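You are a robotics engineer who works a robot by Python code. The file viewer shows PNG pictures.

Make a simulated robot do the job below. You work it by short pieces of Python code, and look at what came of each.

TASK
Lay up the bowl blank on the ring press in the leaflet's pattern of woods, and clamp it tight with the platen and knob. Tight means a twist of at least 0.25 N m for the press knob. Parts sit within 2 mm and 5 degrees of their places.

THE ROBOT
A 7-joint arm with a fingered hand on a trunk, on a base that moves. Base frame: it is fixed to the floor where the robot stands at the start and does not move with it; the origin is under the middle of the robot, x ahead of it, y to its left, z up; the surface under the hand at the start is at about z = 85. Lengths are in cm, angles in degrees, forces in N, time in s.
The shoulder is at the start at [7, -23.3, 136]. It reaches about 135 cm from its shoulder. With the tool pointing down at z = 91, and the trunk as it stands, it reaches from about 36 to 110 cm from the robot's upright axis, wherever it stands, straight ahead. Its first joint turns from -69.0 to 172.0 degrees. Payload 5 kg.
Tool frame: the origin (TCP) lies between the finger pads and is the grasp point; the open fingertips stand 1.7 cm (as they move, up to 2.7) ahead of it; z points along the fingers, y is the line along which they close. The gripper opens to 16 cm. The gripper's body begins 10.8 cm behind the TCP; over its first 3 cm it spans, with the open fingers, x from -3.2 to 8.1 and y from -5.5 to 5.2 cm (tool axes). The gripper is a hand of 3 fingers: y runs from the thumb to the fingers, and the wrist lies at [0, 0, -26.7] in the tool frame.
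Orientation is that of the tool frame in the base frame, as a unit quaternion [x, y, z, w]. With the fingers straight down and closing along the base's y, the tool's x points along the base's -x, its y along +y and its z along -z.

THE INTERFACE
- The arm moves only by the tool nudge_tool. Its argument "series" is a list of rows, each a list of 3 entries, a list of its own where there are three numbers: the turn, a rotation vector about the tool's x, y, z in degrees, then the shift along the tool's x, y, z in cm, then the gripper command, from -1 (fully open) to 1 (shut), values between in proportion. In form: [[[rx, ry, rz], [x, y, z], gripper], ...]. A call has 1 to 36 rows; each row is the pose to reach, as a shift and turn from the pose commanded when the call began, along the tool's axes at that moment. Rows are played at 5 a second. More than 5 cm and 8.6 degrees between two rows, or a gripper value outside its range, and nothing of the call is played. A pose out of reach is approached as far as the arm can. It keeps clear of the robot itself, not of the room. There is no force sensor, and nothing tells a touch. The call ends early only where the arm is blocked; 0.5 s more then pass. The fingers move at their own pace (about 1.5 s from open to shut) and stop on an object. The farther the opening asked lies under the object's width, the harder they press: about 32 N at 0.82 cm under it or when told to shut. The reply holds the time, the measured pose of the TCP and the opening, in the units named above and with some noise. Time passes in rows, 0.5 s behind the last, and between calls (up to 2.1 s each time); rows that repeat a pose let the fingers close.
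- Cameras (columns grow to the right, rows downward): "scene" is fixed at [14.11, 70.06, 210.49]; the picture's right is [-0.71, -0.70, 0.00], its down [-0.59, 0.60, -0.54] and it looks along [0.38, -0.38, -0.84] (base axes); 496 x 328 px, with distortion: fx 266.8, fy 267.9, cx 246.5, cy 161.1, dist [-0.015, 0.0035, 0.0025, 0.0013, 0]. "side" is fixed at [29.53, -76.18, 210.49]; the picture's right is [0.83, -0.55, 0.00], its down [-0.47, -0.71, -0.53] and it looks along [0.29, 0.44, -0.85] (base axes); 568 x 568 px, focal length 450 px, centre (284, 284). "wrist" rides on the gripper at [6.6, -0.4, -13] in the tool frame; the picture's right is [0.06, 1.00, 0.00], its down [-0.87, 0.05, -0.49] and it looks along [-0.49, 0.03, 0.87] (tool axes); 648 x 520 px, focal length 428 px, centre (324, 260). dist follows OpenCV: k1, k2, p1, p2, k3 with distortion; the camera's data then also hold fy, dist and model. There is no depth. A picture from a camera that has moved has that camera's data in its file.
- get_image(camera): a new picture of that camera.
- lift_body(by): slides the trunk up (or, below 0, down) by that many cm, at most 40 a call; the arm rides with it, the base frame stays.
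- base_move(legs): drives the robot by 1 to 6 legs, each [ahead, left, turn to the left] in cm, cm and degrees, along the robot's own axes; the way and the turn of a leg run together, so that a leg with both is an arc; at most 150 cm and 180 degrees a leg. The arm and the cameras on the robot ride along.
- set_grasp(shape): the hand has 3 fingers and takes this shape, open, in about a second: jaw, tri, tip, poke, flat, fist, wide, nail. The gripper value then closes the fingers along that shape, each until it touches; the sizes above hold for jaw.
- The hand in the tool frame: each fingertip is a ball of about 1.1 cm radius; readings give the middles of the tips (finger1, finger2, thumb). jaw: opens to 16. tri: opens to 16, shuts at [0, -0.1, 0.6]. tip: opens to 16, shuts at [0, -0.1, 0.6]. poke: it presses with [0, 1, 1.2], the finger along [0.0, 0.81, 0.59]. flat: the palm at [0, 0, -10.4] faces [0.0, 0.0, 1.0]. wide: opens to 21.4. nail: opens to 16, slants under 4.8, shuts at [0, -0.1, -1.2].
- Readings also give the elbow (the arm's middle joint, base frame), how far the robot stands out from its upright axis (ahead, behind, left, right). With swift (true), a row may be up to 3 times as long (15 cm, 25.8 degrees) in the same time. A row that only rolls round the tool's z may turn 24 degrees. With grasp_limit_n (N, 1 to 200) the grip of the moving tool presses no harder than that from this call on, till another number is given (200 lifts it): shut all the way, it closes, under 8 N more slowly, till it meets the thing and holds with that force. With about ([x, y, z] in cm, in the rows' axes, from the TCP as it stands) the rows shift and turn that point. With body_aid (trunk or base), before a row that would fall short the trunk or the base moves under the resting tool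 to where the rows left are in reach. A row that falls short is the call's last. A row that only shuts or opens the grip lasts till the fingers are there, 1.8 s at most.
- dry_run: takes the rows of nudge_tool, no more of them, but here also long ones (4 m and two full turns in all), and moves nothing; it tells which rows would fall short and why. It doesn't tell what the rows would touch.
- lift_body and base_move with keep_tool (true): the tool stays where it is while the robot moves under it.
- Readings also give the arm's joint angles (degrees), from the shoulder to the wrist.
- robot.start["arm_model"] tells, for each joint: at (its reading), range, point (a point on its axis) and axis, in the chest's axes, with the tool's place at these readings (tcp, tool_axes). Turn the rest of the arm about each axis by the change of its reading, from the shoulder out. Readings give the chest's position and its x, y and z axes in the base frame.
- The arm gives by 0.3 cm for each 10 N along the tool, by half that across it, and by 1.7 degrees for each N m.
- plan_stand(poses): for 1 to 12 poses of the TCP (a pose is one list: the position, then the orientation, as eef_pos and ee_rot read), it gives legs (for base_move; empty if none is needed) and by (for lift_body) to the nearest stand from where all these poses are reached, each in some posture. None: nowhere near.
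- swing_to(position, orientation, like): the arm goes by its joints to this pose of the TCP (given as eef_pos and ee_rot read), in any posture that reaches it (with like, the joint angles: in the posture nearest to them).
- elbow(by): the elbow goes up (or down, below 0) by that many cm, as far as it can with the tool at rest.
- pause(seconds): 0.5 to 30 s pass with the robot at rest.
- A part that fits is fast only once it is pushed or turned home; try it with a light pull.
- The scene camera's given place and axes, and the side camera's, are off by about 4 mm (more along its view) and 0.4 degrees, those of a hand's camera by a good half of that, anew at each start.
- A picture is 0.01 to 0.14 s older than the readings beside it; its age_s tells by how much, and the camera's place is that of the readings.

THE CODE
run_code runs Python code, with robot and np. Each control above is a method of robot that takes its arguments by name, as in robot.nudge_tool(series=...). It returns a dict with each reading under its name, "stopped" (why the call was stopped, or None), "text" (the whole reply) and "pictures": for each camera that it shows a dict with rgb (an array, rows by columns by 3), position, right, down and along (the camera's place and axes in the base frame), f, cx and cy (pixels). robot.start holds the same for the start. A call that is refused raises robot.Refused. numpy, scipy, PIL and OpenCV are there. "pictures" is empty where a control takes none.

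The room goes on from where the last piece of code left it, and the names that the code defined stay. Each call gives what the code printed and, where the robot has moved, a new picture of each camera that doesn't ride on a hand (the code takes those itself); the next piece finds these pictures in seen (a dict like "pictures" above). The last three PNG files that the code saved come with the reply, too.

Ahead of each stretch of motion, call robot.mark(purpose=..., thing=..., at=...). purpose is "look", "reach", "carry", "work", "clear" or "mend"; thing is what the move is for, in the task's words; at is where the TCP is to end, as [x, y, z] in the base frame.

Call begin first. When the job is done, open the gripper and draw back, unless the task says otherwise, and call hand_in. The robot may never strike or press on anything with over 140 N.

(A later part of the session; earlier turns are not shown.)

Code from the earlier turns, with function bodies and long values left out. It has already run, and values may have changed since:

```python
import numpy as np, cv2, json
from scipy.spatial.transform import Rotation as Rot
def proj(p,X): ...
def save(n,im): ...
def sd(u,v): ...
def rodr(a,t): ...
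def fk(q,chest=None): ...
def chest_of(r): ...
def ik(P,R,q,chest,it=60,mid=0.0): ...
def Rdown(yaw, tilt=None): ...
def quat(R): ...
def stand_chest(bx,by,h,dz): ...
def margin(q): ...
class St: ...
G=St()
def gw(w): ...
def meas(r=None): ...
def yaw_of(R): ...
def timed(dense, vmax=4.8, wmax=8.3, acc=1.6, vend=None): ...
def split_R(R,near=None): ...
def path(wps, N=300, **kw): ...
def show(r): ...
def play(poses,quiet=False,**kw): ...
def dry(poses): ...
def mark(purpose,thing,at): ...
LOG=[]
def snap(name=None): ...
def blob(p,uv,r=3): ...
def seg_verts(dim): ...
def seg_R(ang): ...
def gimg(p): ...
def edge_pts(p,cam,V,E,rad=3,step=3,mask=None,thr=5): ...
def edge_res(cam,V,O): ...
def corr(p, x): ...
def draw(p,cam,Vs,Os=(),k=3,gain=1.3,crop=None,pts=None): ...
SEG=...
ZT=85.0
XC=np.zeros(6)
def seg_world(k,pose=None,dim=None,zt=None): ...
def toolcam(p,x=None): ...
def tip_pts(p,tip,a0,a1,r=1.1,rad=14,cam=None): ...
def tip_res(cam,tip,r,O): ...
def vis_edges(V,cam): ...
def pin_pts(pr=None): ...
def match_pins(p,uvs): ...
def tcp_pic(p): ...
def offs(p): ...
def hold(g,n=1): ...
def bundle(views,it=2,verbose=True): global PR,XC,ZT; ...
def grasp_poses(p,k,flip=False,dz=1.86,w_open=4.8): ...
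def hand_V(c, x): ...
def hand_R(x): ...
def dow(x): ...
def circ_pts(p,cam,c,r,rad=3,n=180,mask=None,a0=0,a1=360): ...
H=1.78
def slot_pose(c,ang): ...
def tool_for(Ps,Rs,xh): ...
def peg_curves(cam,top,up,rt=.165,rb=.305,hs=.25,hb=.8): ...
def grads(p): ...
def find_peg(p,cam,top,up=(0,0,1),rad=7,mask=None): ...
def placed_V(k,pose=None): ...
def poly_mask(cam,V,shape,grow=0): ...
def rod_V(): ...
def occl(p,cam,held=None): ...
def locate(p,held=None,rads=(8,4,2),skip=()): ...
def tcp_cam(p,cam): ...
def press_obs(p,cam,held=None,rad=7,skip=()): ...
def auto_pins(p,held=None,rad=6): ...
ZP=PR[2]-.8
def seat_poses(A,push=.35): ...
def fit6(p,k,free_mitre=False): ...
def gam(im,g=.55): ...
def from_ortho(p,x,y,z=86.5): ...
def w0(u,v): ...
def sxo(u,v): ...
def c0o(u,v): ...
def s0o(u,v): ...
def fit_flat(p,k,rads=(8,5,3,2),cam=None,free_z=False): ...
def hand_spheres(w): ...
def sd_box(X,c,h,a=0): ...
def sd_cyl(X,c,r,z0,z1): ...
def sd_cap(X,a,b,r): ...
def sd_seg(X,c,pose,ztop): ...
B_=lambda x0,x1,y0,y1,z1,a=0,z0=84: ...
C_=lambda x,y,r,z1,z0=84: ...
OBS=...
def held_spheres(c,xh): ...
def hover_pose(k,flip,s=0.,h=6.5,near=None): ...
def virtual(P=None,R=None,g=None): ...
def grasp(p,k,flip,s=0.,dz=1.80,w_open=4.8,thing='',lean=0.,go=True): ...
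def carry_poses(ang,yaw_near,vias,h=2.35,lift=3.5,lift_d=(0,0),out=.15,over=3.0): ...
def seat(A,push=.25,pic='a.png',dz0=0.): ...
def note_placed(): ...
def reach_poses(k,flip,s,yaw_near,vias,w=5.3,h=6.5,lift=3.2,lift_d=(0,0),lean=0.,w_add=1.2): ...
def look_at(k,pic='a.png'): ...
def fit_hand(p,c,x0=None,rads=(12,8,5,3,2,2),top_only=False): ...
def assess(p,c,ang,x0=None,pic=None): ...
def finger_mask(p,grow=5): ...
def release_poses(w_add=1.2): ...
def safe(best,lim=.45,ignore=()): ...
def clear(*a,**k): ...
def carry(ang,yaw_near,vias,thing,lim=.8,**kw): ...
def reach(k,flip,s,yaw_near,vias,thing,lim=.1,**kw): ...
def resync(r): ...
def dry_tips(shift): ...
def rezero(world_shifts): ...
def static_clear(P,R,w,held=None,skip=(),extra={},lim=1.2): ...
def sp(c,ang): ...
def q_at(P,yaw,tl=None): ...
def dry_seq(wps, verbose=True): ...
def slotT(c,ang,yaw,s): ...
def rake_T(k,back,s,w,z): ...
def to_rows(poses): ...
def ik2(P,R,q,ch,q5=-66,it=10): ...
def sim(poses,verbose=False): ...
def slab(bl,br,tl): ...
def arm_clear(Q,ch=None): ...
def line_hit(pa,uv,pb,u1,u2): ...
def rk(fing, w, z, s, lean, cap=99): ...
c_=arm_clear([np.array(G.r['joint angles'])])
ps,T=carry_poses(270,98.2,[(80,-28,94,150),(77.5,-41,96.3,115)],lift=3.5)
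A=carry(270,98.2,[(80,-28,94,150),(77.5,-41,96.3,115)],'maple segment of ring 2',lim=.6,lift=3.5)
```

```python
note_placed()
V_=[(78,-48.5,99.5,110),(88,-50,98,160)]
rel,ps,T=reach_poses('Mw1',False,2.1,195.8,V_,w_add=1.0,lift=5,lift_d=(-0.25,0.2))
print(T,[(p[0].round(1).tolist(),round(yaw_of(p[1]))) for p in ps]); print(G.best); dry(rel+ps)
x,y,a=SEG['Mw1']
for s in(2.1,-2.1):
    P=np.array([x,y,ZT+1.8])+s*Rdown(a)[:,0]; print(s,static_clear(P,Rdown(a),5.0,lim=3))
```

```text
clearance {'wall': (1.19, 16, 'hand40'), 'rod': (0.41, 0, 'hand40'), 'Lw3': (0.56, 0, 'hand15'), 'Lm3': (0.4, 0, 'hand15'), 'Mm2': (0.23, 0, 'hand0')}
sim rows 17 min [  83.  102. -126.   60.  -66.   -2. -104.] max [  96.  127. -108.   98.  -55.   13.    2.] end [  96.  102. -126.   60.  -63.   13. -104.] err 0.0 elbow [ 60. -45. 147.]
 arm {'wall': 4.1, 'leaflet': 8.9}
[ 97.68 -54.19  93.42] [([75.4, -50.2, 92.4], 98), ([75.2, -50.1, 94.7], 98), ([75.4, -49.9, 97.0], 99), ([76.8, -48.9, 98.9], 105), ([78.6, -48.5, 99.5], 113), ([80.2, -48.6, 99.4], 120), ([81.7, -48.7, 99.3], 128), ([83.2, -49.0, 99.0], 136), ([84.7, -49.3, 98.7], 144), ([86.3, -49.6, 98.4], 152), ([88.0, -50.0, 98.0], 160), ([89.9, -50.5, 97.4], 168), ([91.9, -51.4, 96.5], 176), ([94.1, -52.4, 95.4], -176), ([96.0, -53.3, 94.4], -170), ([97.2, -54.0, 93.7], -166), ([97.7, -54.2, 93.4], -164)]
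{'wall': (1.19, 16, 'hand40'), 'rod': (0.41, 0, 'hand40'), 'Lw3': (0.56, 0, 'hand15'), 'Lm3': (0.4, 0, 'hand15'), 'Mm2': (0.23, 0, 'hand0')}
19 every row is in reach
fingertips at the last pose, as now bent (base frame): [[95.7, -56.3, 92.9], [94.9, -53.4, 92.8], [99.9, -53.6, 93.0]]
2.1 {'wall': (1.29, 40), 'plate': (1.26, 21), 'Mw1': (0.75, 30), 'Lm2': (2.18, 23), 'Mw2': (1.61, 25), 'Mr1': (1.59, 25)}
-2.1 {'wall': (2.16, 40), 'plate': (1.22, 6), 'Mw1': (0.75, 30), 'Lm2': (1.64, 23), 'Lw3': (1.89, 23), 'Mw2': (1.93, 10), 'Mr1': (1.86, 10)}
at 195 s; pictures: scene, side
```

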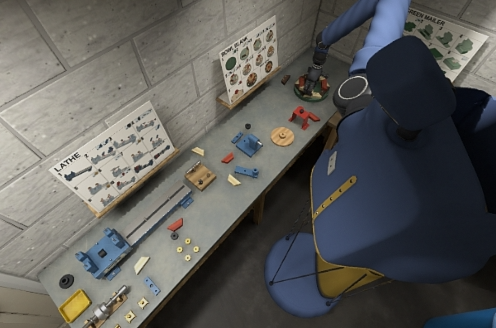

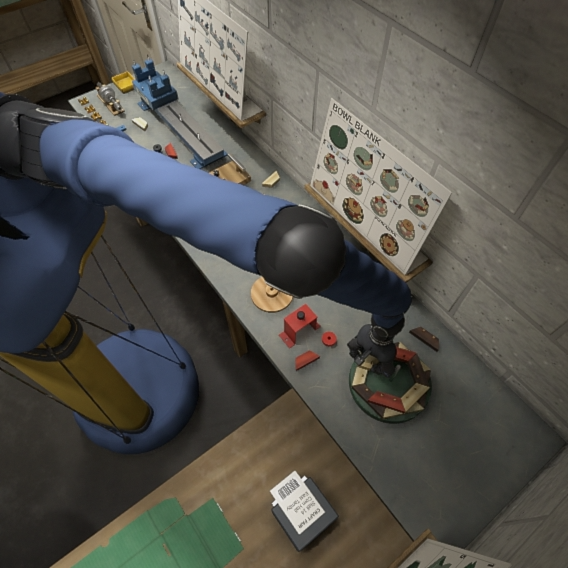

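```python
print(reach('Mw1',False,-2.1,195.8,[(78,-48.5,99.5,110),(88,-48.8,98,160)],'walnut segment of ring 2',w_add=1.05,lift=5,lift_d=(-0.25,0.2)))
```

```text
clearance {'rod': (0.4, 0, 'hand40'), 'Lw3': (0.56, 0, 'hand15'), 'Lm3': (0.4, 0, 'hand15'), 'Mm2': (0.25, 0, 'hand0')}
sim rows 17 min [  83.  104. -123.   68.  -66.   -2.  -99.] max [  95.  127. -108.   98.  -55.    9.    2.] end [  95.  104. -123.   68.  -63.    9.  -99.] err 0.0 elbow [ 58. -46. 148.]
 arm {'wall': 5.1, 'leaflet': 6.1}
t 201.2 pos [96.46, -50.19, 93.37] yaw/tilt [195.69   0.05   0.25   0.  ] w 5.01 q [25.4, 102.3, -81.6, 73.9, -37.5, 23.9, -81.0] stopped None
  err [-0.07 -0.04 -0.05] tips [[1.53, 3.61, 0.73], [-1.47, 3.64, 0.67], [-0.07, -3.8, 0.53]]
 found Mw1 [ 97.22 -52.33 195.69] 142 0.13 was [ 97.11 -52.27 195.82] offs (array([ 0.11, -0.01, -0.09]), array([ 0.04,  0.45, -0.28]))
(142, np.float64(0.13284082989158097))
at 201 s; pictures: scene, side, a.png
```

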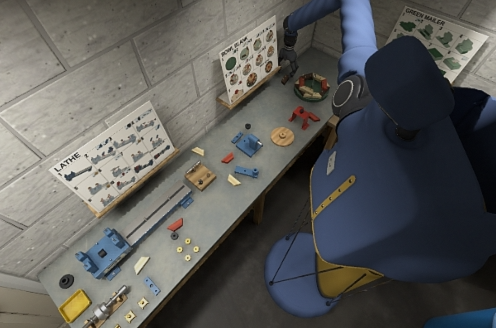

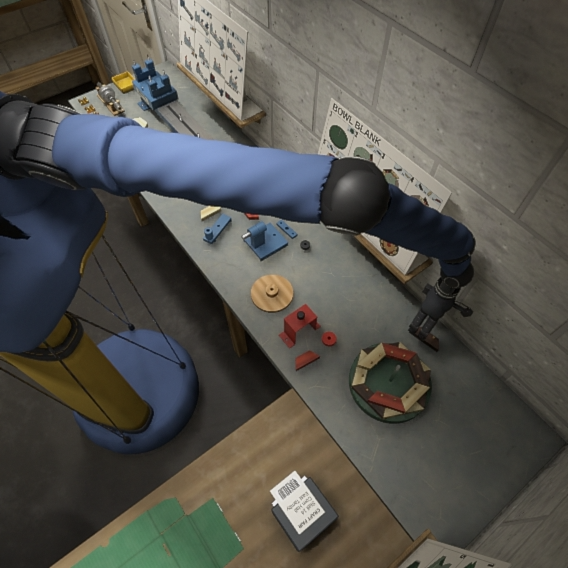

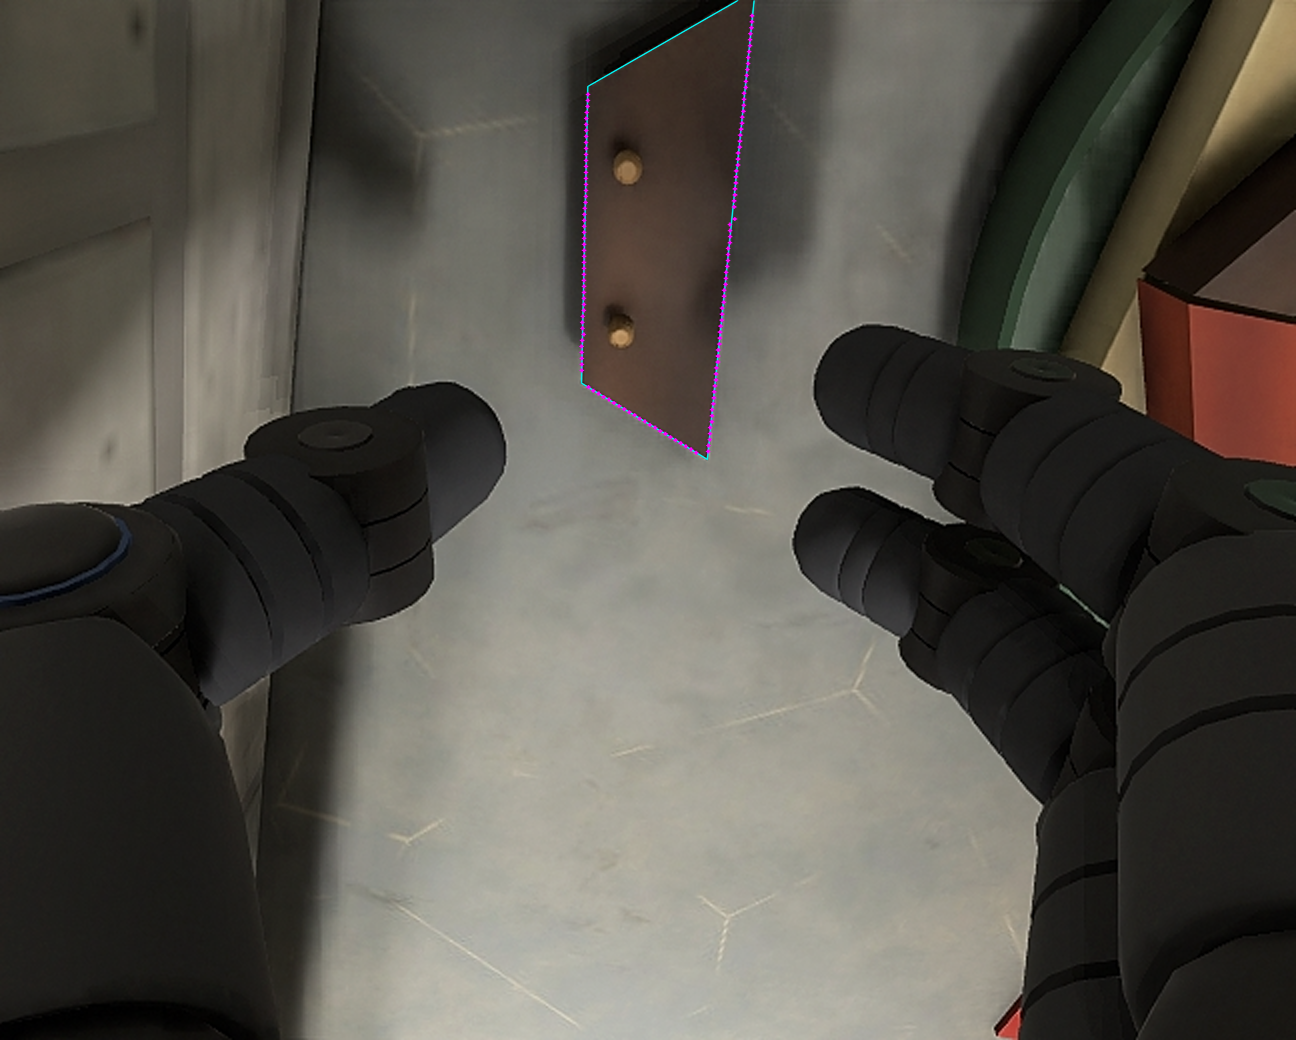

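```python
print(G.r['elbow'],G.r['joint angles']); arm_clear([np.array(G.r['joint angles'])])
q=np.array(G.r['joint angles']); ch=chest_of(G.r)
print(fk(q,ch)[2].round(1))
ps=grasp(G.W,'Mw1',False,-2.1,dz=1.85,go=False)
Q=[]; 
for P,R,g in ps:
    q,e=ik(P,R,q,ch) if False else ik2(P,R,q,ch,q5=q[4]+1); Q.append(q)
print(np.array(Q).round()); arm_clear(Q)
import dis
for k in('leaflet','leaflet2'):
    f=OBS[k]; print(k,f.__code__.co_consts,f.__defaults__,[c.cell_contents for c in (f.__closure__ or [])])
```

```text
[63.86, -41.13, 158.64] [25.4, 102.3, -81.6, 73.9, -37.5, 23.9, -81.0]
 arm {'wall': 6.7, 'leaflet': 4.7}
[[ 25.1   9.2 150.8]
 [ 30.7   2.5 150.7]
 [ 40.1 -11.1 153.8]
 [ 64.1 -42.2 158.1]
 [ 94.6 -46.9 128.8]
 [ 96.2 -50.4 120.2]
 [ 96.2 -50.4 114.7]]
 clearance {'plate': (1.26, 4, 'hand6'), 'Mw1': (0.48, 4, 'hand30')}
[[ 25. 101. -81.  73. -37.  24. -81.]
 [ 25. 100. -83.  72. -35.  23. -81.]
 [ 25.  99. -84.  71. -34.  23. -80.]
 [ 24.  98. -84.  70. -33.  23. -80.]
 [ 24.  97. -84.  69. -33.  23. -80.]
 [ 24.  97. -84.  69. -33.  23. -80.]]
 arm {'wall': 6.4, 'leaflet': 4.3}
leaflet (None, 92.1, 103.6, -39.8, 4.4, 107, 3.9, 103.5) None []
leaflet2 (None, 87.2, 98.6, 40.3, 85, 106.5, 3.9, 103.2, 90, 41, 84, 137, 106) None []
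at 201 s; pictures: none, as the robot has not moved
```

```python
xh=grasp(G.W,'Mw1',False,-2.1,dz=1.87,thing='walnut segment of ring 2')
V_=[(93,-48.5,95,188),(83,-46.5,97.5,172),(76,-49,97.3,162)]
ps,T=carry_poses(330,158.2,V_,lift=5)
print(T,[(p[0].round(1).tolist(),round(yaw_of(p[1]))) for p in ps]); print(G.best)
```

```text
clearance {'plate': (1.26, 4, 'hand5'), 'Mw1': (0.48, 4, 'hand30')}
t 203.4 pos [96.42, -50.38, 86.93] yaw/tilt [195.69   0.04  -0.32   0.  ] w 3.06 q [23.9, 97.5, -84.7, 70.2, -31.7, 23.4, -79.1] stopped None
  err [-0.07 -0.06 -0.04] tips [[1.46, 2.38, 0.67], [-1.49, 2.42, 0.57], [0.06, -2.34, 0.26]]
 in hand [ 2.11  0.08  0.11  1.09  0.28 -1.29] 184 0.14 [[-0.2, 0.1], [0.1, -0.4]] expected [ 2.1  -0.06  0.09  0.   -0.    0.  ]
 piece in world [ 96.99 -52.31  86.75] tilt [-1.39  0.27  1.25]
 clearance {'rod': (0.81, 11, 'hand40'), 'Mr2': (0.83, 11, 'piece'), 'Mm2': (0.74, 11, 'piece')}
sim rows 12 min [  41.   98. -116.   70.  -66.   -3.  -92.] max [ 91. 130. -96.  98. -38.  22. -60.] end [  91.  130. -116.   96.  -66.   -3.  -62.] err 0.0 elbow [ 34. -54. 148.]
[ 72.66 -52.18  94.06] [([96.5, -50.3, 88.0], -164), ([96.5, -50.3, 90.2], -164), ([96.3, -50.2, 92.6], -164), ([93.9, -48.9, 94.5], -170), ([90.0, -47.6, 96.2], -177), ([85.7, -46.7, 97.3], 176), ([81.2, -46.7, 97.5], 169), ([77.1, -48.4, 97.3], 163), ([73.9, -50.6, 97.2], 159), ([72.4, -52.1, 96.8], 157), ([72.5, -52.2, 94.9], 157), ([72.7, -52.2, 94.1], 157)]
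{'rod': (0.81, 11, 'hand40'), 'Mr2': (0.83, 11, 'piece'), 'Mm2': (0.74, 11, 'piece')}
at 203 s; pictures: scene, side, a.png
```

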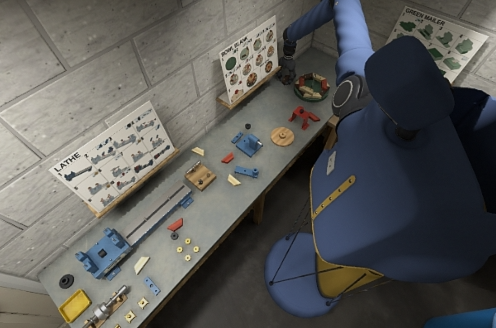

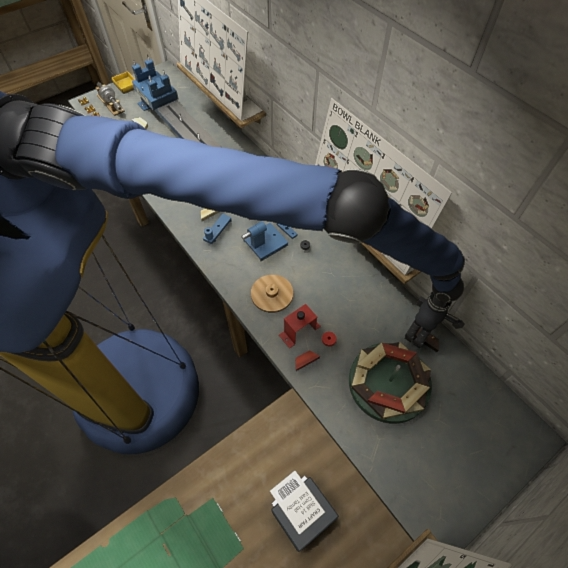

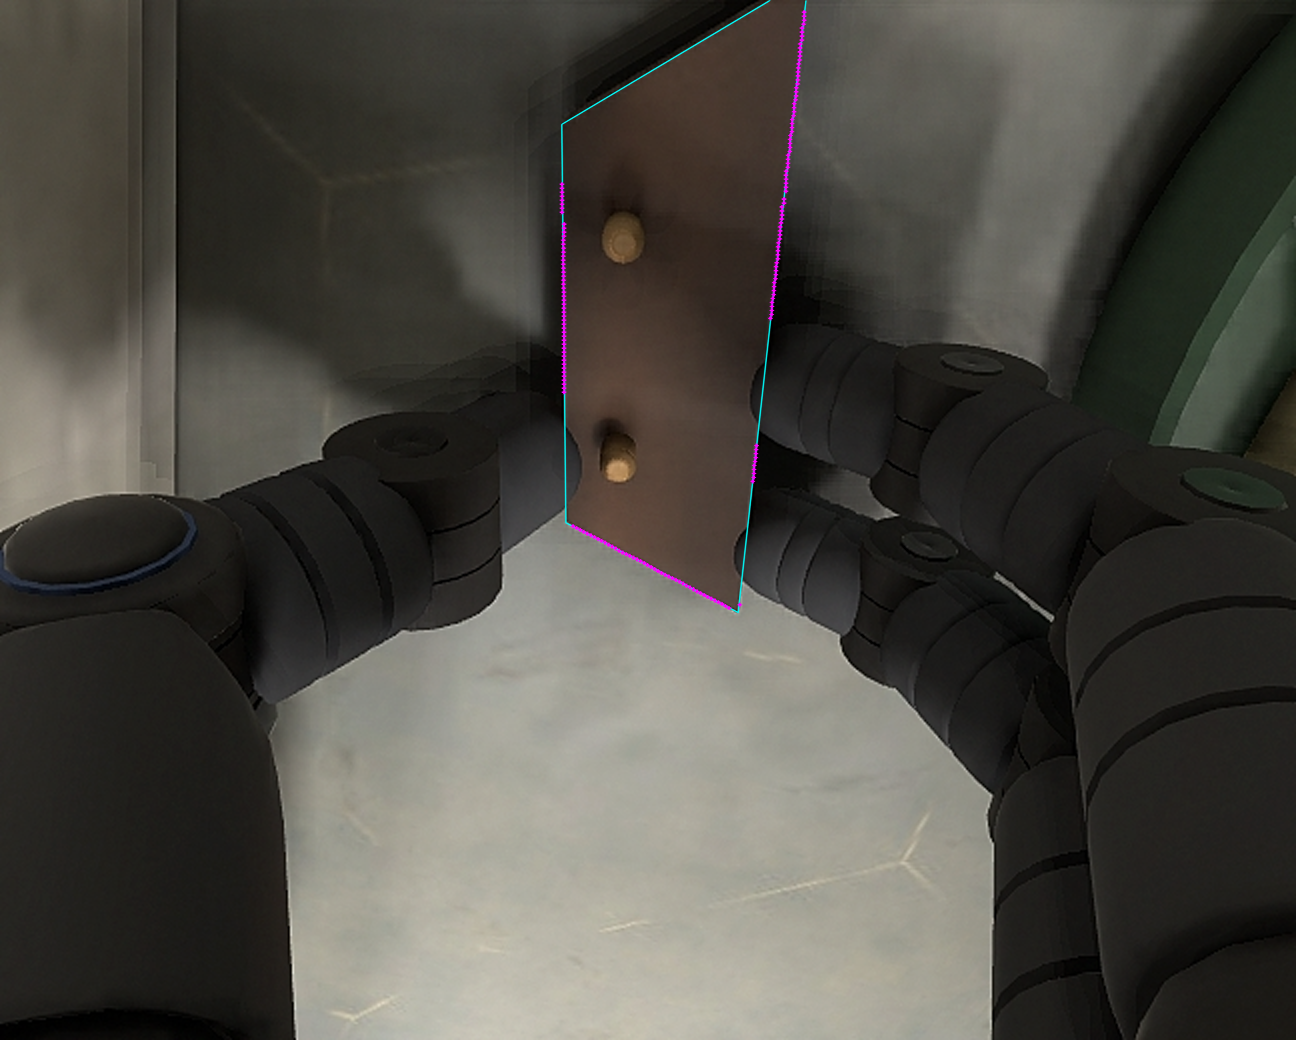

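```python
def arm_now(ps,dq5=0):
    q=np.array(G.r['joint angles']); ch=chest_of(G.r); Q=[]
    for P,R,g in ps:
        q,e=ik2(P,R,q,ch,q5=q[4]+dq5); Q.append(q)
    print(' as is: end',q.round(),end=''); return arm_clear(Q)
V_=[(92.5,-49.6,95.3,188),(83,-47,97.5,172),(76,-49,97.3,162)]
ps,T=carry_poses(330,158.2,V_,lift=5); c_=arm_now(ps); assert c_>2.5
A=carry(330,158.2,V_,'walnut segment of ring 2',lim=.6,lift=5); print(A['ok'])
if A['ok']: seat(A,pic='b.png',push=.35)
```

```text
clearance {'rod': (0.81, 11, 'hand40'), 'Mr2': (0.83, 11, 'piece'), 'Mm2': (0.74, 11, 'piece')}
sim rows 12 min [  41.   98. -116.   70.  -66.   -3.  -92.] max [ 91. 130. -96.  98. -38.  22. -60.] end [  91.  130. -116.   96.  -66.   -3.  -62.] err 0.0 elbow [ 34. -54. 148.]
 as is: end [  47.  119. -111.   99.  -29.   11.  -44.] arm {'wall': 6.7, 'leaflet': 4.4}
 clearance {'rod': (0.81, 11, 'hand40'), 'Mr2': (0.83, 11, 'piece'), 'Mm2': (0.74, 11, 'piece')}
sim rows 12 min [  41.   98. -116.   70.  -66.   -3.  -92.] max [ 91. 130. -96.  98. -38.  22. -60.] end [  91.  130. -116.   96.  -66.   -3.  -62.] err 0.0 elbow [ 34. -54. 148.]
t 206.9 pos [72.7, -52.18, 93.95] yaw/tilt [157.16   0.48   0.32   0.  ] w 3.03 q [38.9, 117.7, -108.9, 99.3, -22.3, 12.8, -41.7] stopped None
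  err [ 0.04 -0.   -0.11] tips [[1.46, 2.38, 0.67], [-1.5, 2.46, 0.6], [0.06, -2.34, 0.26]]
 in hand [ 2.13  0.1   0.13  1.43  0.03 -1.24] 195 0.1 [[-0.0, 0.1], [0.0, -0.3]]
 locate: shift [ 0.   -0.07  0.06] turn [ 0.    0.06 -0.02] pegs [] rim 0 edges {'Lw1': (23, 0.14), 'Lw3': (13, 0.3), 'Lm3': (16, 0.19), 'Mr2': (37, 0.13), 'Mr1': (5, 0.3), 'Mm2': (37, 0.16)}
 piece - seat (along, outward, up) [0.11 0.07 2.31] turn [-0.1  -0.49  0.17] tcp-cmd [ 0.13 -0.01 -0.07]
True
t 208.7 pos [72.74, -52.29, 91.69] yaw/tilt [156.59  -0.12   0.6    0.  ] w 3.03 q [40.0, 115.5, -111.1, 97.8, -21.4, 11.7, -41.0] stopped None
  err [0.05 0.02 0.31] tips [[1.46, 2.38, 0.67], [-1.42, 2.36, 0.6], [0.06, -2.34, 0.26]]
 in hand [ 2.11  0.07  0.04  1.48 -2.19 -1.12] 202 0.21 [[0.2, -0.1], [-0.2, 1.2]]
 locate: shift [-0.05 -0.05  0.03] turn [ 0.09 -0.05 -0.04] pegs [] rim 0 edges {'Lw1': (33, 0.14), 'Lw3': (12, 0.21), 'Lm3': (13, 0.25), 'Mr2': (23, 0.22), 'Mm2': (53, 0.08)}
 piece - seat (along, outward, up) [-0.04  0.01  0.14] turn [-0.28 -2.15 -0.35] tcp-cmd [ 0.08 -0.06  0.33]
at 209 s; pictures: scene, side, a.png, b.png
```

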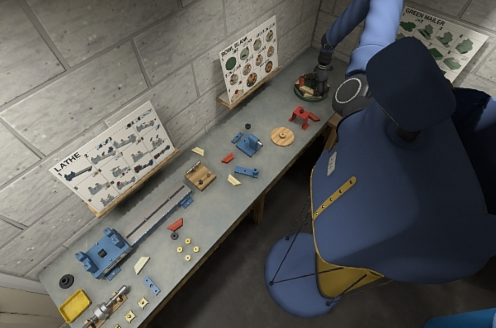

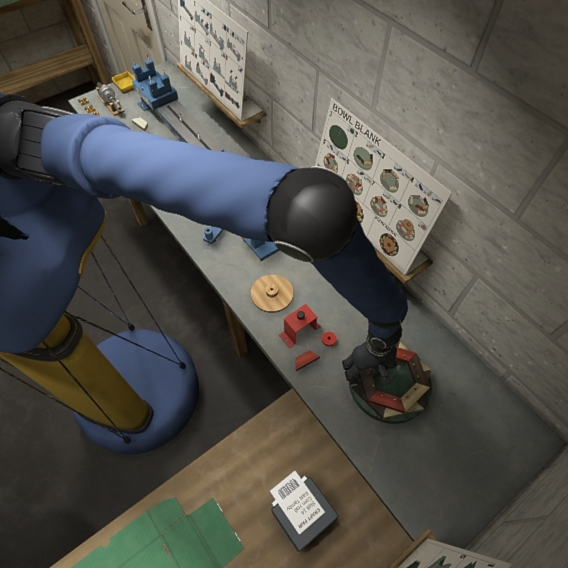

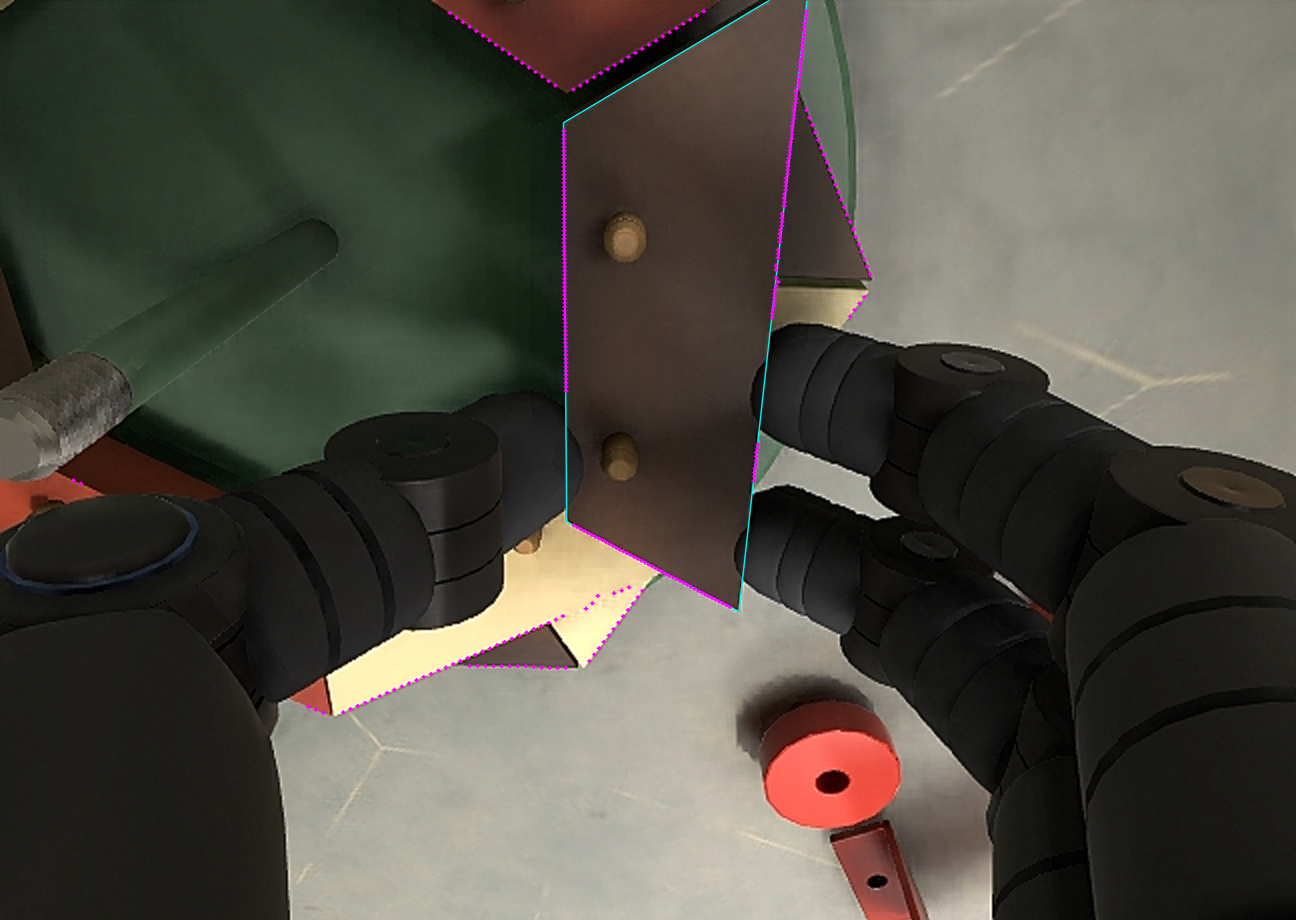

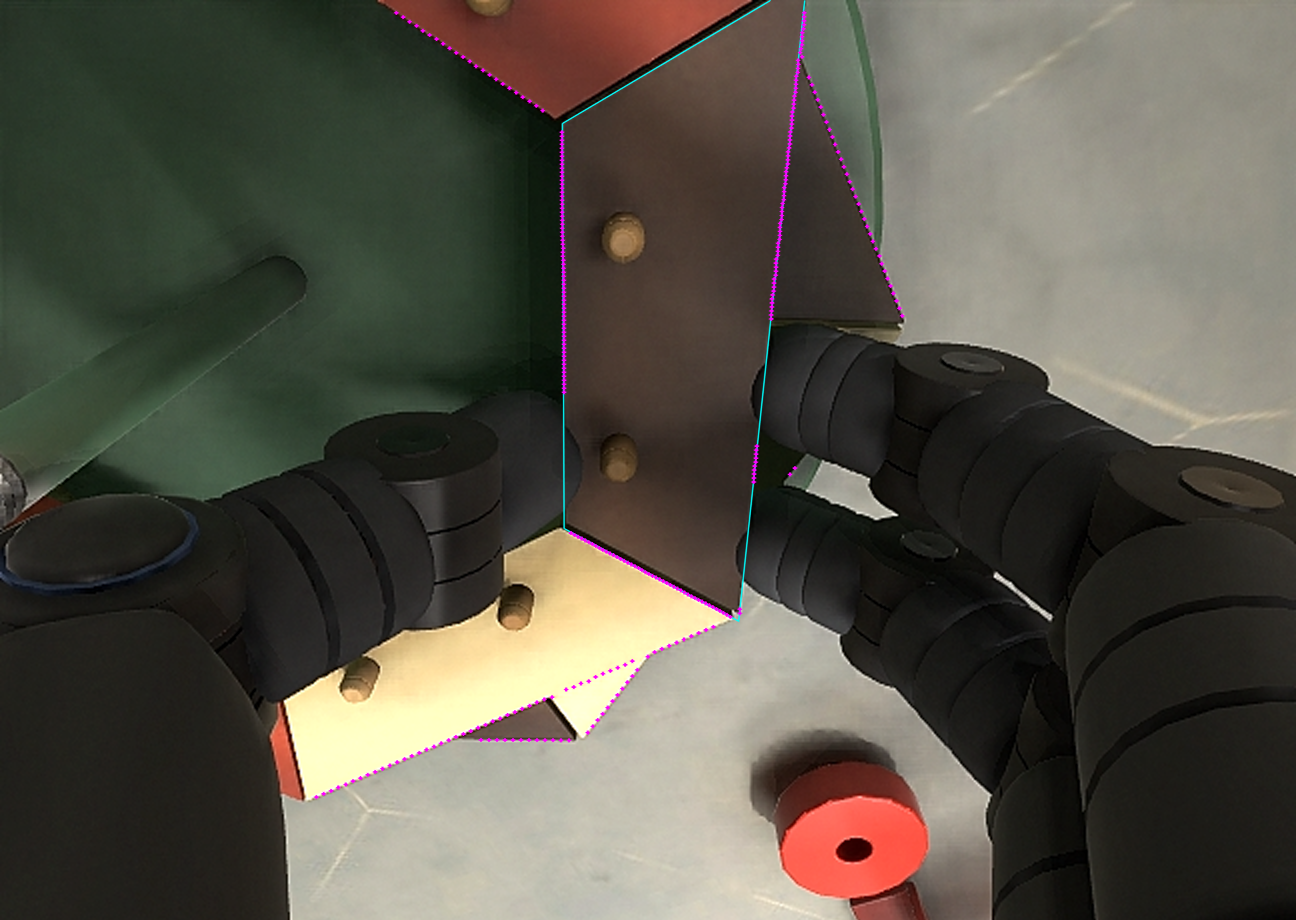

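```python
note_placed()
def grip_pose(x,y,zb,a,s,lean,dz):
    R0=Rdown(a); R=Rdown(a,lean*R0[:,1]); return np.array([x,y,zb+dz-.5])+s*R0[:,0]+.06*R0[:,1]-.5*R[:,2],R
x,y,a=sp('S',0)
for s,th in((1.9,3),(1.9,5),(1.8,5),(1.8,6),(1.7,6),(1.55,6),(1.55,8),(1.45,8),(1.4,9)):
    dz=1.75+1.5*np.sin(np.radians(th))
    P,R=grip_pose(x,y,ZP+2*H,a,s,-th,dz)
    print(s,th,round(dz,2),[static_clear(P,R,w,extra={'Sa':sp('S',60)},lim=.9,skip=('Lw1','Lm1','Lm3')) for w in(2.95,4.1)])
print()
for k in('Sm1','Sr1','Sm2','Sr2','Sm3','Sr3'):
    x,y,a=SEG[k]
    for s,th in((1.8,5),(-1.8,5),(1.55,8),(-1.55,8)):
        P,R=grip_pose(x,y,ZT,a,s,-th*np.sign(s),1.9); print(k,s,static_clear(P,R,4.8,skip=(k,),lim=3))
```

```text
1.9 3 1.83 [{'rod': (0.35, 40), 'Mr2': (0.1, 0), 'Mw1': (0.33, 15), 'Sa': (-0.29, 30)}, {'rod': (0.31, 39), 'Mr2': (0.23, 0), 'Mw1': (0.33, 15), 'Sa': (-0.0, 30)}]
1.9 5 1.88 [{'rod': (0.53, 39), 'Mr2': (0.1, 0), 'Mw1': (0.43, 15), 'Sa': (-0.29, 30)}, {'rod': (0.49, 39), 'Mr2': (0.23, 0), 'Mw1': (0.43, 15), 'Sa': (-0.0, 30)}]
1.8 5 1.88 [{'rod': (0.43, 39), 'Mr2': (0.1, 0), 'Mw1': (0.41, 15), 'Sa': (-0.21, 30)}, {'rod': (0.39, 39), 'Mr2': (0.2, 0), 'Mw1': (0.41, 15), 'Sa': (0.08, 30)}]
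1.8 6 1.91 [{'rod': (0.52, 39), 'Mr2': (0.1, 0), 'Mw1': (0.46, 15), 'Sa': (-0.21, 30)}, {'rod': (0.48, 39), 'Mr2': (0.2, 0), 'Mw1': (0.46, 15), 'Sa': (0.08, 30)}]
1.7 6 1.91 [{'rod': (0.42, 39), 'Mr2': (0.1, 0), 'Mw1': (0.44, 15), 'Sa': (-0.12, 30)}, {'rod': (0.38, 39), 'Mr2': (0.19, 0), 'Mw1': (0.44, 15), 'Sa': (0.17, 30)}]
1.55 6 1.91 [{'rod': (0.27, 39), 'Mr2': (0.1, 0), 'Mw1': (0.42, 15), 'Sa': (0.01, 30)}, {'rod': (0.23, 39), 'Mr2': (0.16, 0), 'Mw1': (0.42, 15), 'Sa': (0.3, 30)}]
1.55 8 1.96 [{'rod': (0.45, 39), 'Mr2': (0.1, 0), 'Mw1': (0.52, 15), 'Sa': (0.01, 30)}, {'rod': (0.4, 38), 'Mr2': (0.16, 0), 'Mw1': (0.52, 15), 'Sa': (0.3, 30)}]
1.45 8 1.96 [{'rod': (0.35, 39), 'Mr2': (0.1, 0), 'Mw1': (0.52, 15), 'Sa': (0.09, 30)}, {'rod': (0.3, 38), 'Mr2': (0.14, 0), 'Mw1': (0.52, 15), 'Sa': (0.38, 30)}]
1.4 9 1.98 [{'rod': (0.39, 39), 'Mr2': (0.1, 0), 'Mw1': (0.57, 15), 'Sa': (0.14, 30)}, {'rod': (0.33, 38), 'Mr2': (0.14, 0), 'Mw1': (0.57, 15), 'Sa': (0.42, 30)}]

Sm1 1.8 {'restbase': (-0.69, 2)}
Sm1 -1.8 {'restbase': (0.41, 4), 'post': (2.16, 25)}
Sm1 1.55 {'restbase': (-0.79, 2)}
Sm1 -1.55 {'restbase': (0.4, 3), 'post': (2.13, 25)}
Sr1 1.8 {'guard': (-1.78, 40), 'guardfeet': (1.65, 31), 'guardknob': (0.59, 40)}
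Sr1 -1.8 {'guard': (0.87, 40), 'guardfeet': (1.37, 30)}
Sr1 1.55 {'guard': (-1.77, 40), 'guardfeet': (1.63, 31), 'guardknob': (0.56, 40)}
Sr1 -1.55 {'guard': (0.87, 38), 'guardfeet': (1.39, 31)}
Sm2 1.8 {'block': (1.71, 7), 'bar': (0.7, 10)}
Sm2 -1.8 {'wall': (-2.82, 125)}
Sm2 1.55 {'block': (1.77, 7), 'bar': (0.66, 10)}
Sm2 -1.55 {'wall': (-4.4, 125)}
Sr2 1.8 {'restbase': (2.18, 33)}
Sr2 -1.8 {'restbase': (2.7, 33)}
Sr2 1.55 {'restbase': (2.11, 33)}
Sr2 -1.55 {'restbase': (2.59, 33)}
Sm3 1.8 {'bed': (0.05, 40), 'head': (-2.4, 40), 'head2': (0.1, 40), 'bluebar': (1.28, 18)}
Sm3 -1.8 {'head': (-1.53, 40), 'head2': (0.97, 40), 'bluebar': (0.14, 18), 'spindle2': (2.83, 26)}
Sm3 1.55 {'bed': (-0.01, 40), 'head': (-2.41, 40), 'head2': (0.09, 40), 'bluebar': (1.21, 18)}
Sm3 -1.55 {'head': (-1.52, 40), 'head2': (0.98, 40), 'bluebar': (0.11, 18), 'spindle2': (2.65, 27)}
Sr3 1.8 {'bed': (-1.64, 9), 'bknob': (-1.18, 32), 'nuts': (2.84, 37)}
Sr3 -1.8 {'bed': (-0.75, 9), 'bknob': (2.58, 32), 'nuts': (2.53, 37)}
Sr3 1.55 {'bed': (-1.64, 9), 'bknob': (-0.99, 32), 'nuts': (2.82, 37)}
Sr3 -1.55 {'bed': (-0.75, 9), 'bknob': (2.35, 30), 'nuts': (2.51, 37)}
at 209 s; pictures: none, as the robot has not moved
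```

```python
for i,p in enumerate(LOG):
    vis=[]
    for k in('Sm1','Sr1','Sm2','Sr2','Sm3','Sr3'):
        X=np.r_[SEG[k][:2],ZT+H]; u=proj(p,X)
        if (X-np.array(p['position']))@np.array(p['along'])>0 and 0<u[0]<648 and 0<u[1]<520: vis.append((k,u.round().astype(int).tolist()))
    if vis: print(i,p['name'],p['cmd'][0].round(),vis)
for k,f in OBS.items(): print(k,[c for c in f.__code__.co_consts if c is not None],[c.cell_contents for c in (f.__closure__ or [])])
```

```text
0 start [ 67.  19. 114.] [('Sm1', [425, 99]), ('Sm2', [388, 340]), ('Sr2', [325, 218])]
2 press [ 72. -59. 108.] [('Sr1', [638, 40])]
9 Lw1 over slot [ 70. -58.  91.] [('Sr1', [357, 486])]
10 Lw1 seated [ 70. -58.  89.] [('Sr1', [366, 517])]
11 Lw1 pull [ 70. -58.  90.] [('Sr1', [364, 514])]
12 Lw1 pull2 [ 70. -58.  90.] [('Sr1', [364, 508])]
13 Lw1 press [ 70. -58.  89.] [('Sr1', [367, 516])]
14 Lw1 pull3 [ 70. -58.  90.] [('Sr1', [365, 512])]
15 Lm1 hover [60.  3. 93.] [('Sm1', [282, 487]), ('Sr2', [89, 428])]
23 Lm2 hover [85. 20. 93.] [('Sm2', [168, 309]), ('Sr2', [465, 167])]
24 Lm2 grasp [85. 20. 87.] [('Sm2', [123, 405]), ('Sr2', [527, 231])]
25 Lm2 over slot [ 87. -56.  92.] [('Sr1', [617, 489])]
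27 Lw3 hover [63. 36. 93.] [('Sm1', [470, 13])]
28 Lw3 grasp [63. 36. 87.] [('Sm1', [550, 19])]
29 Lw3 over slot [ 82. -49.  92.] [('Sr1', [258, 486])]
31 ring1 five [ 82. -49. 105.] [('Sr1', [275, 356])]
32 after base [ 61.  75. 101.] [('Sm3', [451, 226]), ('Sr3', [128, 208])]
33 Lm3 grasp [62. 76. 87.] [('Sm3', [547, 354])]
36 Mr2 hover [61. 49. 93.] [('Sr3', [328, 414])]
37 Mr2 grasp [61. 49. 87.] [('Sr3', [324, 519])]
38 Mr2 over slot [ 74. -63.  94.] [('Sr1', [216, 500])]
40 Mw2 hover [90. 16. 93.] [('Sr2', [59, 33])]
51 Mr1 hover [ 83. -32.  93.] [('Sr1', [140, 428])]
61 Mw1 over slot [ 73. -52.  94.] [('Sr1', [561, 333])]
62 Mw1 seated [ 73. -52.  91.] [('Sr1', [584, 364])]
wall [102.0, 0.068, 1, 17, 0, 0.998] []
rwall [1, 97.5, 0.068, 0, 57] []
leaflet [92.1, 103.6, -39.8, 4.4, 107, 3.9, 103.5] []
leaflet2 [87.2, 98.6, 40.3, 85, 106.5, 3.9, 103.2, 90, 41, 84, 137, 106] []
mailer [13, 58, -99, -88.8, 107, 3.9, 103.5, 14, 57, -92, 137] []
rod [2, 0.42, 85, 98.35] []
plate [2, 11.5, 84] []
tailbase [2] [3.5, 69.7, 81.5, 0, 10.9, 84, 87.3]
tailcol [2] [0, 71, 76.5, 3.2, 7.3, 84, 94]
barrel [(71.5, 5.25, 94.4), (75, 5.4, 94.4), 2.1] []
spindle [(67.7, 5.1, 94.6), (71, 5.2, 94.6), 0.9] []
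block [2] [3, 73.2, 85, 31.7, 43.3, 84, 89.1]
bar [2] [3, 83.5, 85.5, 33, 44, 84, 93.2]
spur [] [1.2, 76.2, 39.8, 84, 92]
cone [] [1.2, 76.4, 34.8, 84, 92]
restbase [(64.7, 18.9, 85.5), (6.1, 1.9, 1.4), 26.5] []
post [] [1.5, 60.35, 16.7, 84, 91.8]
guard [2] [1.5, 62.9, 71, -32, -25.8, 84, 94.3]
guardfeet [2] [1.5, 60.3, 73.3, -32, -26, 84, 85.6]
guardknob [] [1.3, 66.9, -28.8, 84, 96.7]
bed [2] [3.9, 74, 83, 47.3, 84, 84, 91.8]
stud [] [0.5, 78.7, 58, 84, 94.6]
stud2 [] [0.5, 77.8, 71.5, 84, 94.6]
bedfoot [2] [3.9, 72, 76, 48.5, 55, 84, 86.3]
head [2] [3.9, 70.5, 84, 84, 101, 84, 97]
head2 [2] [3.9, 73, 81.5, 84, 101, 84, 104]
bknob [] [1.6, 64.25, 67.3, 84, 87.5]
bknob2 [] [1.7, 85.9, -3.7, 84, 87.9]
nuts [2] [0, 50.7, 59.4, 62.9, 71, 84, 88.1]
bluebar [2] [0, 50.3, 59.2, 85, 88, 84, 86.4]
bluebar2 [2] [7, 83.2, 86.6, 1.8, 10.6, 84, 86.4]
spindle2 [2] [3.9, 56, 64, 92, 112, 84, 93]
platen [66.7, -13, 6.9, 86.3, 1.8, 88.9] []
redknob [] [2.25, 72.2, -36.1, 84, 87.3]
at 209 s; pictures: none, as the robot has not moved
```

```python
def big(p,k=2,gain=1.2): return cv2.resize(np.clip(p['rgb']*gain,0,255).astype(np.uint8),None,fx=k,fy=k,interpolation=cv2.INTER_CUBIC)
save('a.png',big(LOG[32])); save('b.png',big(LOG[0])); save('c.png',np.vstack([np.hstack([big(LOG[i],1) for i in (33,36)]),np.hstack([big(LOG[i],1) for i in (27,23)])]))
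```

```text
at 209 s; pictures: a.png, b.png, c.png
```

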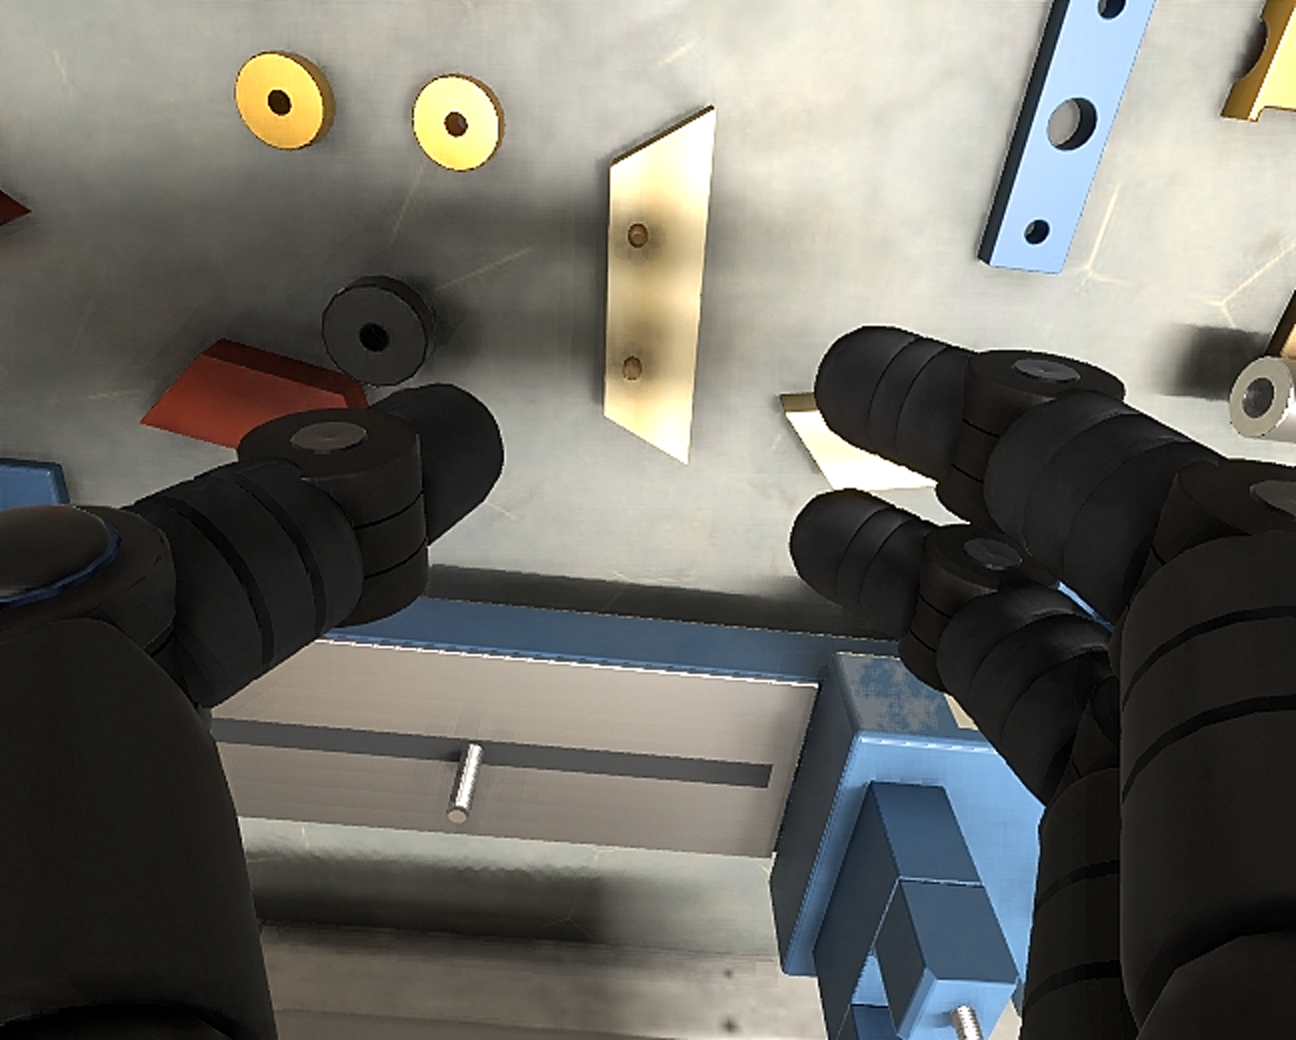

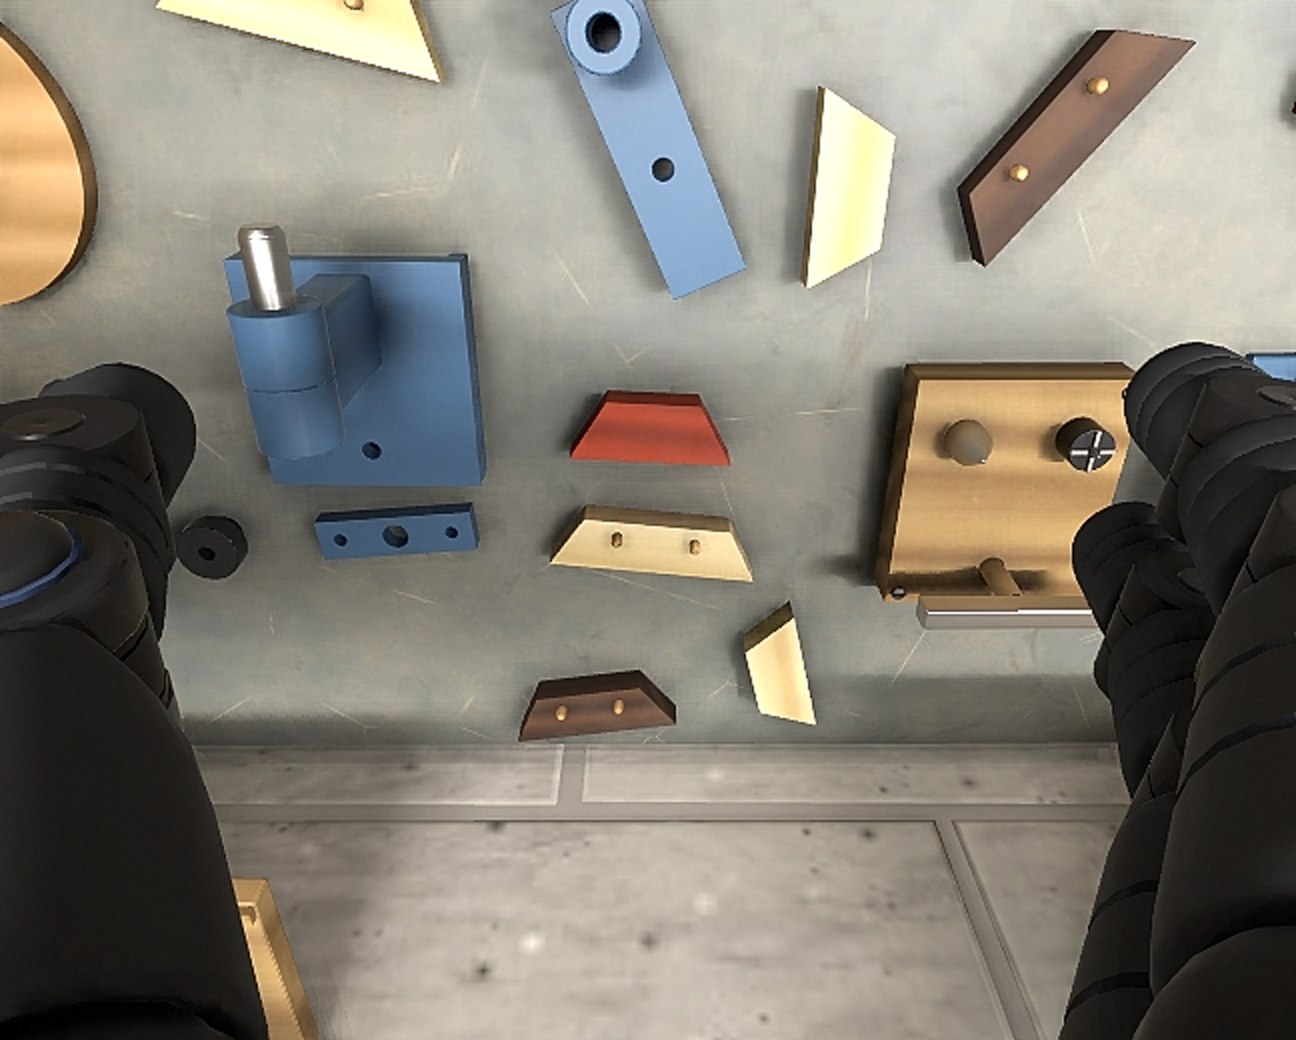

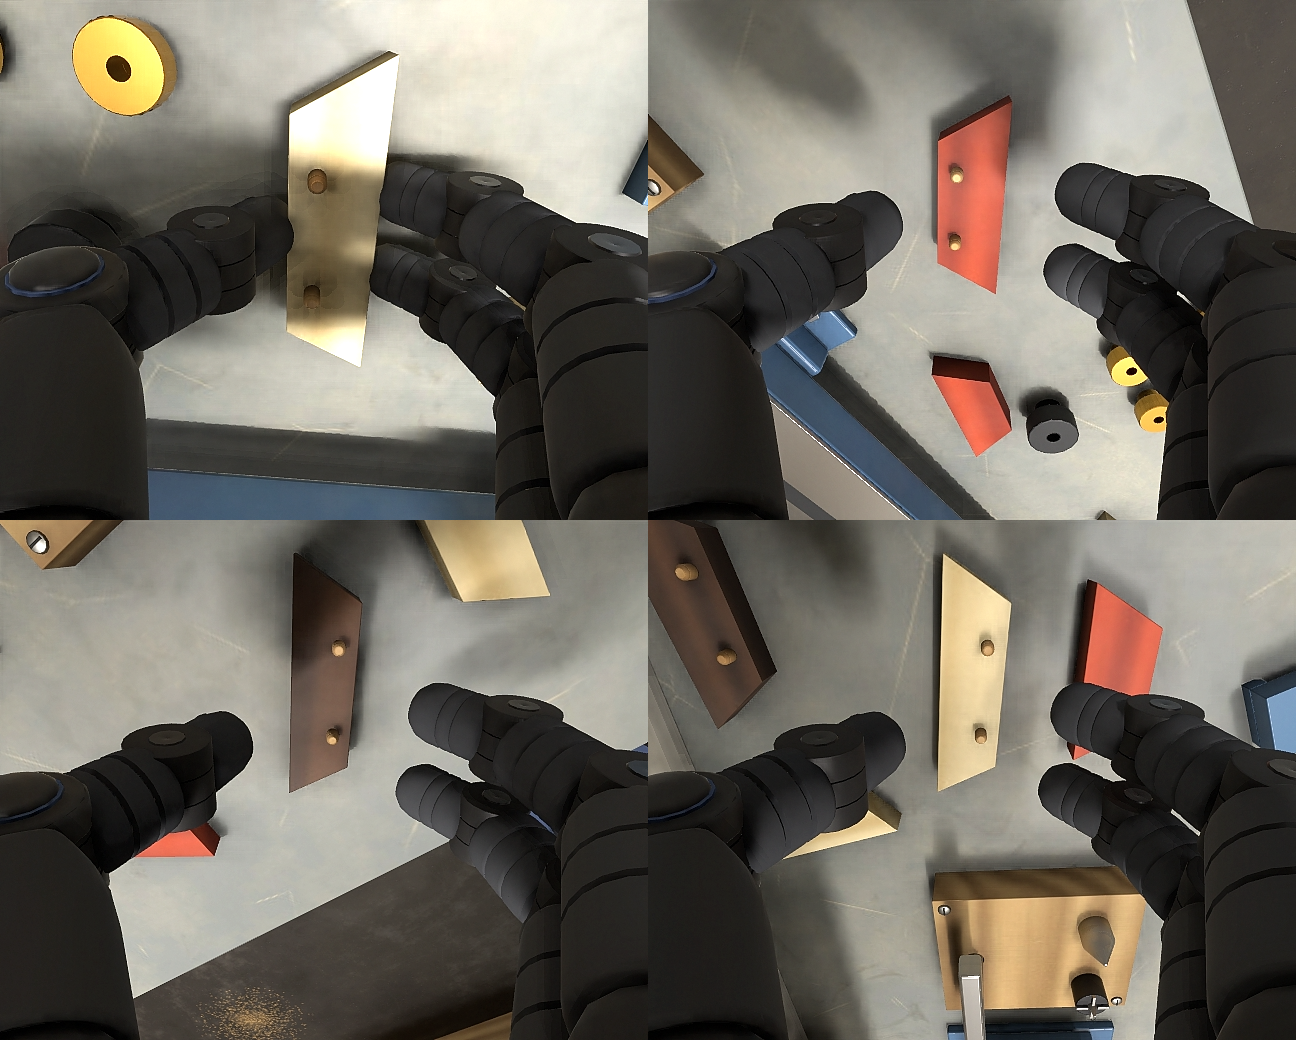

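```python
def box_V(a,x0,x1,y0,y1,z0,z1):
    c=np.array([(x0+x1)/2,(y0+y1)/2,0]); V=np.array([[x,y,z] for z in(z1,z0) for x,y in((x0,y0),(x1,y0),(x1,y1),(x0,y1))],float)
    return (V-c)@Rot.from_euler('z',a,degrees=True).as_matrix().T+c
BE=[(0,1),(1,2),(2,3),(3,0),(4,5),(5,6),(6,7),(7,4),(0,4),(1,5),(2,6),(3,7)]
def over(p,Vs,k=2,gain=1.25,crop=None,cam=None):
    cam=cam or corr(p,XC); im=big(p,k,gain); f=lambda a:(int(round((a[0]*k-.5)*16)),int(round((a[1]*k-.5)*16)))
    for V in Vs:
        if (((V-cam['position'])@cam['along'])<1).any(): continue
        uv=proj(cam,V)
        for i,j in BE: cv2.line(im,f(uv[i]),f(uv[j]),(0,255,255),1,cv2.LINE_AA,4)
    return im if crop is None else im[crop[1]*k:crop[3]*k,crop[0]*k:crop[2]*k]
GV=[box_V(1.5,62.9,71,-32,-25.8,ZT,94.3),box_V(1.5,60.3,73.3,-32,-26,ZT,85.6)]
for i,p in enumerate(LOG):
    X=np.array([63,-32,94.]); u=proj(p,X); X2=np.array([63,-32,86.]); u2=proj(p,X2)
    if (X-np.array(p['position']))@np.array(p['along'])>0 and ((0<u[0]<648 and 0<u[1]<520) or (0<u2[0]<648 and 0<u2[1]<520)): print(i,p['name'],u.round(),u2.round())
save('a.png',over(LOG[31],GV)); save('b.png',over(LOG[61],GV)); save('c.png',over(LOG[1],GV))
```

```text
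29 Lw3 over slot [140. 621.] [181. 486.]
30 Lw3 seated [120. 678.] [168. 520.]
31 ring1 five [196. 429.] [218. 361.]
51 Mr1 hover [-12. 484.] [ 75. 364.]
52 Mr1 grasp [-118.  674.] [ 23. 464.]
59 Mw1 hover [719. 629.] [640. 507.]
61 Mw1 over slot [627. 509.] [554. 392.]
62 Mw1 seated [662. 561.] [575. 423.]
at 209 s; pictures: a.png, b.png, c.png
```

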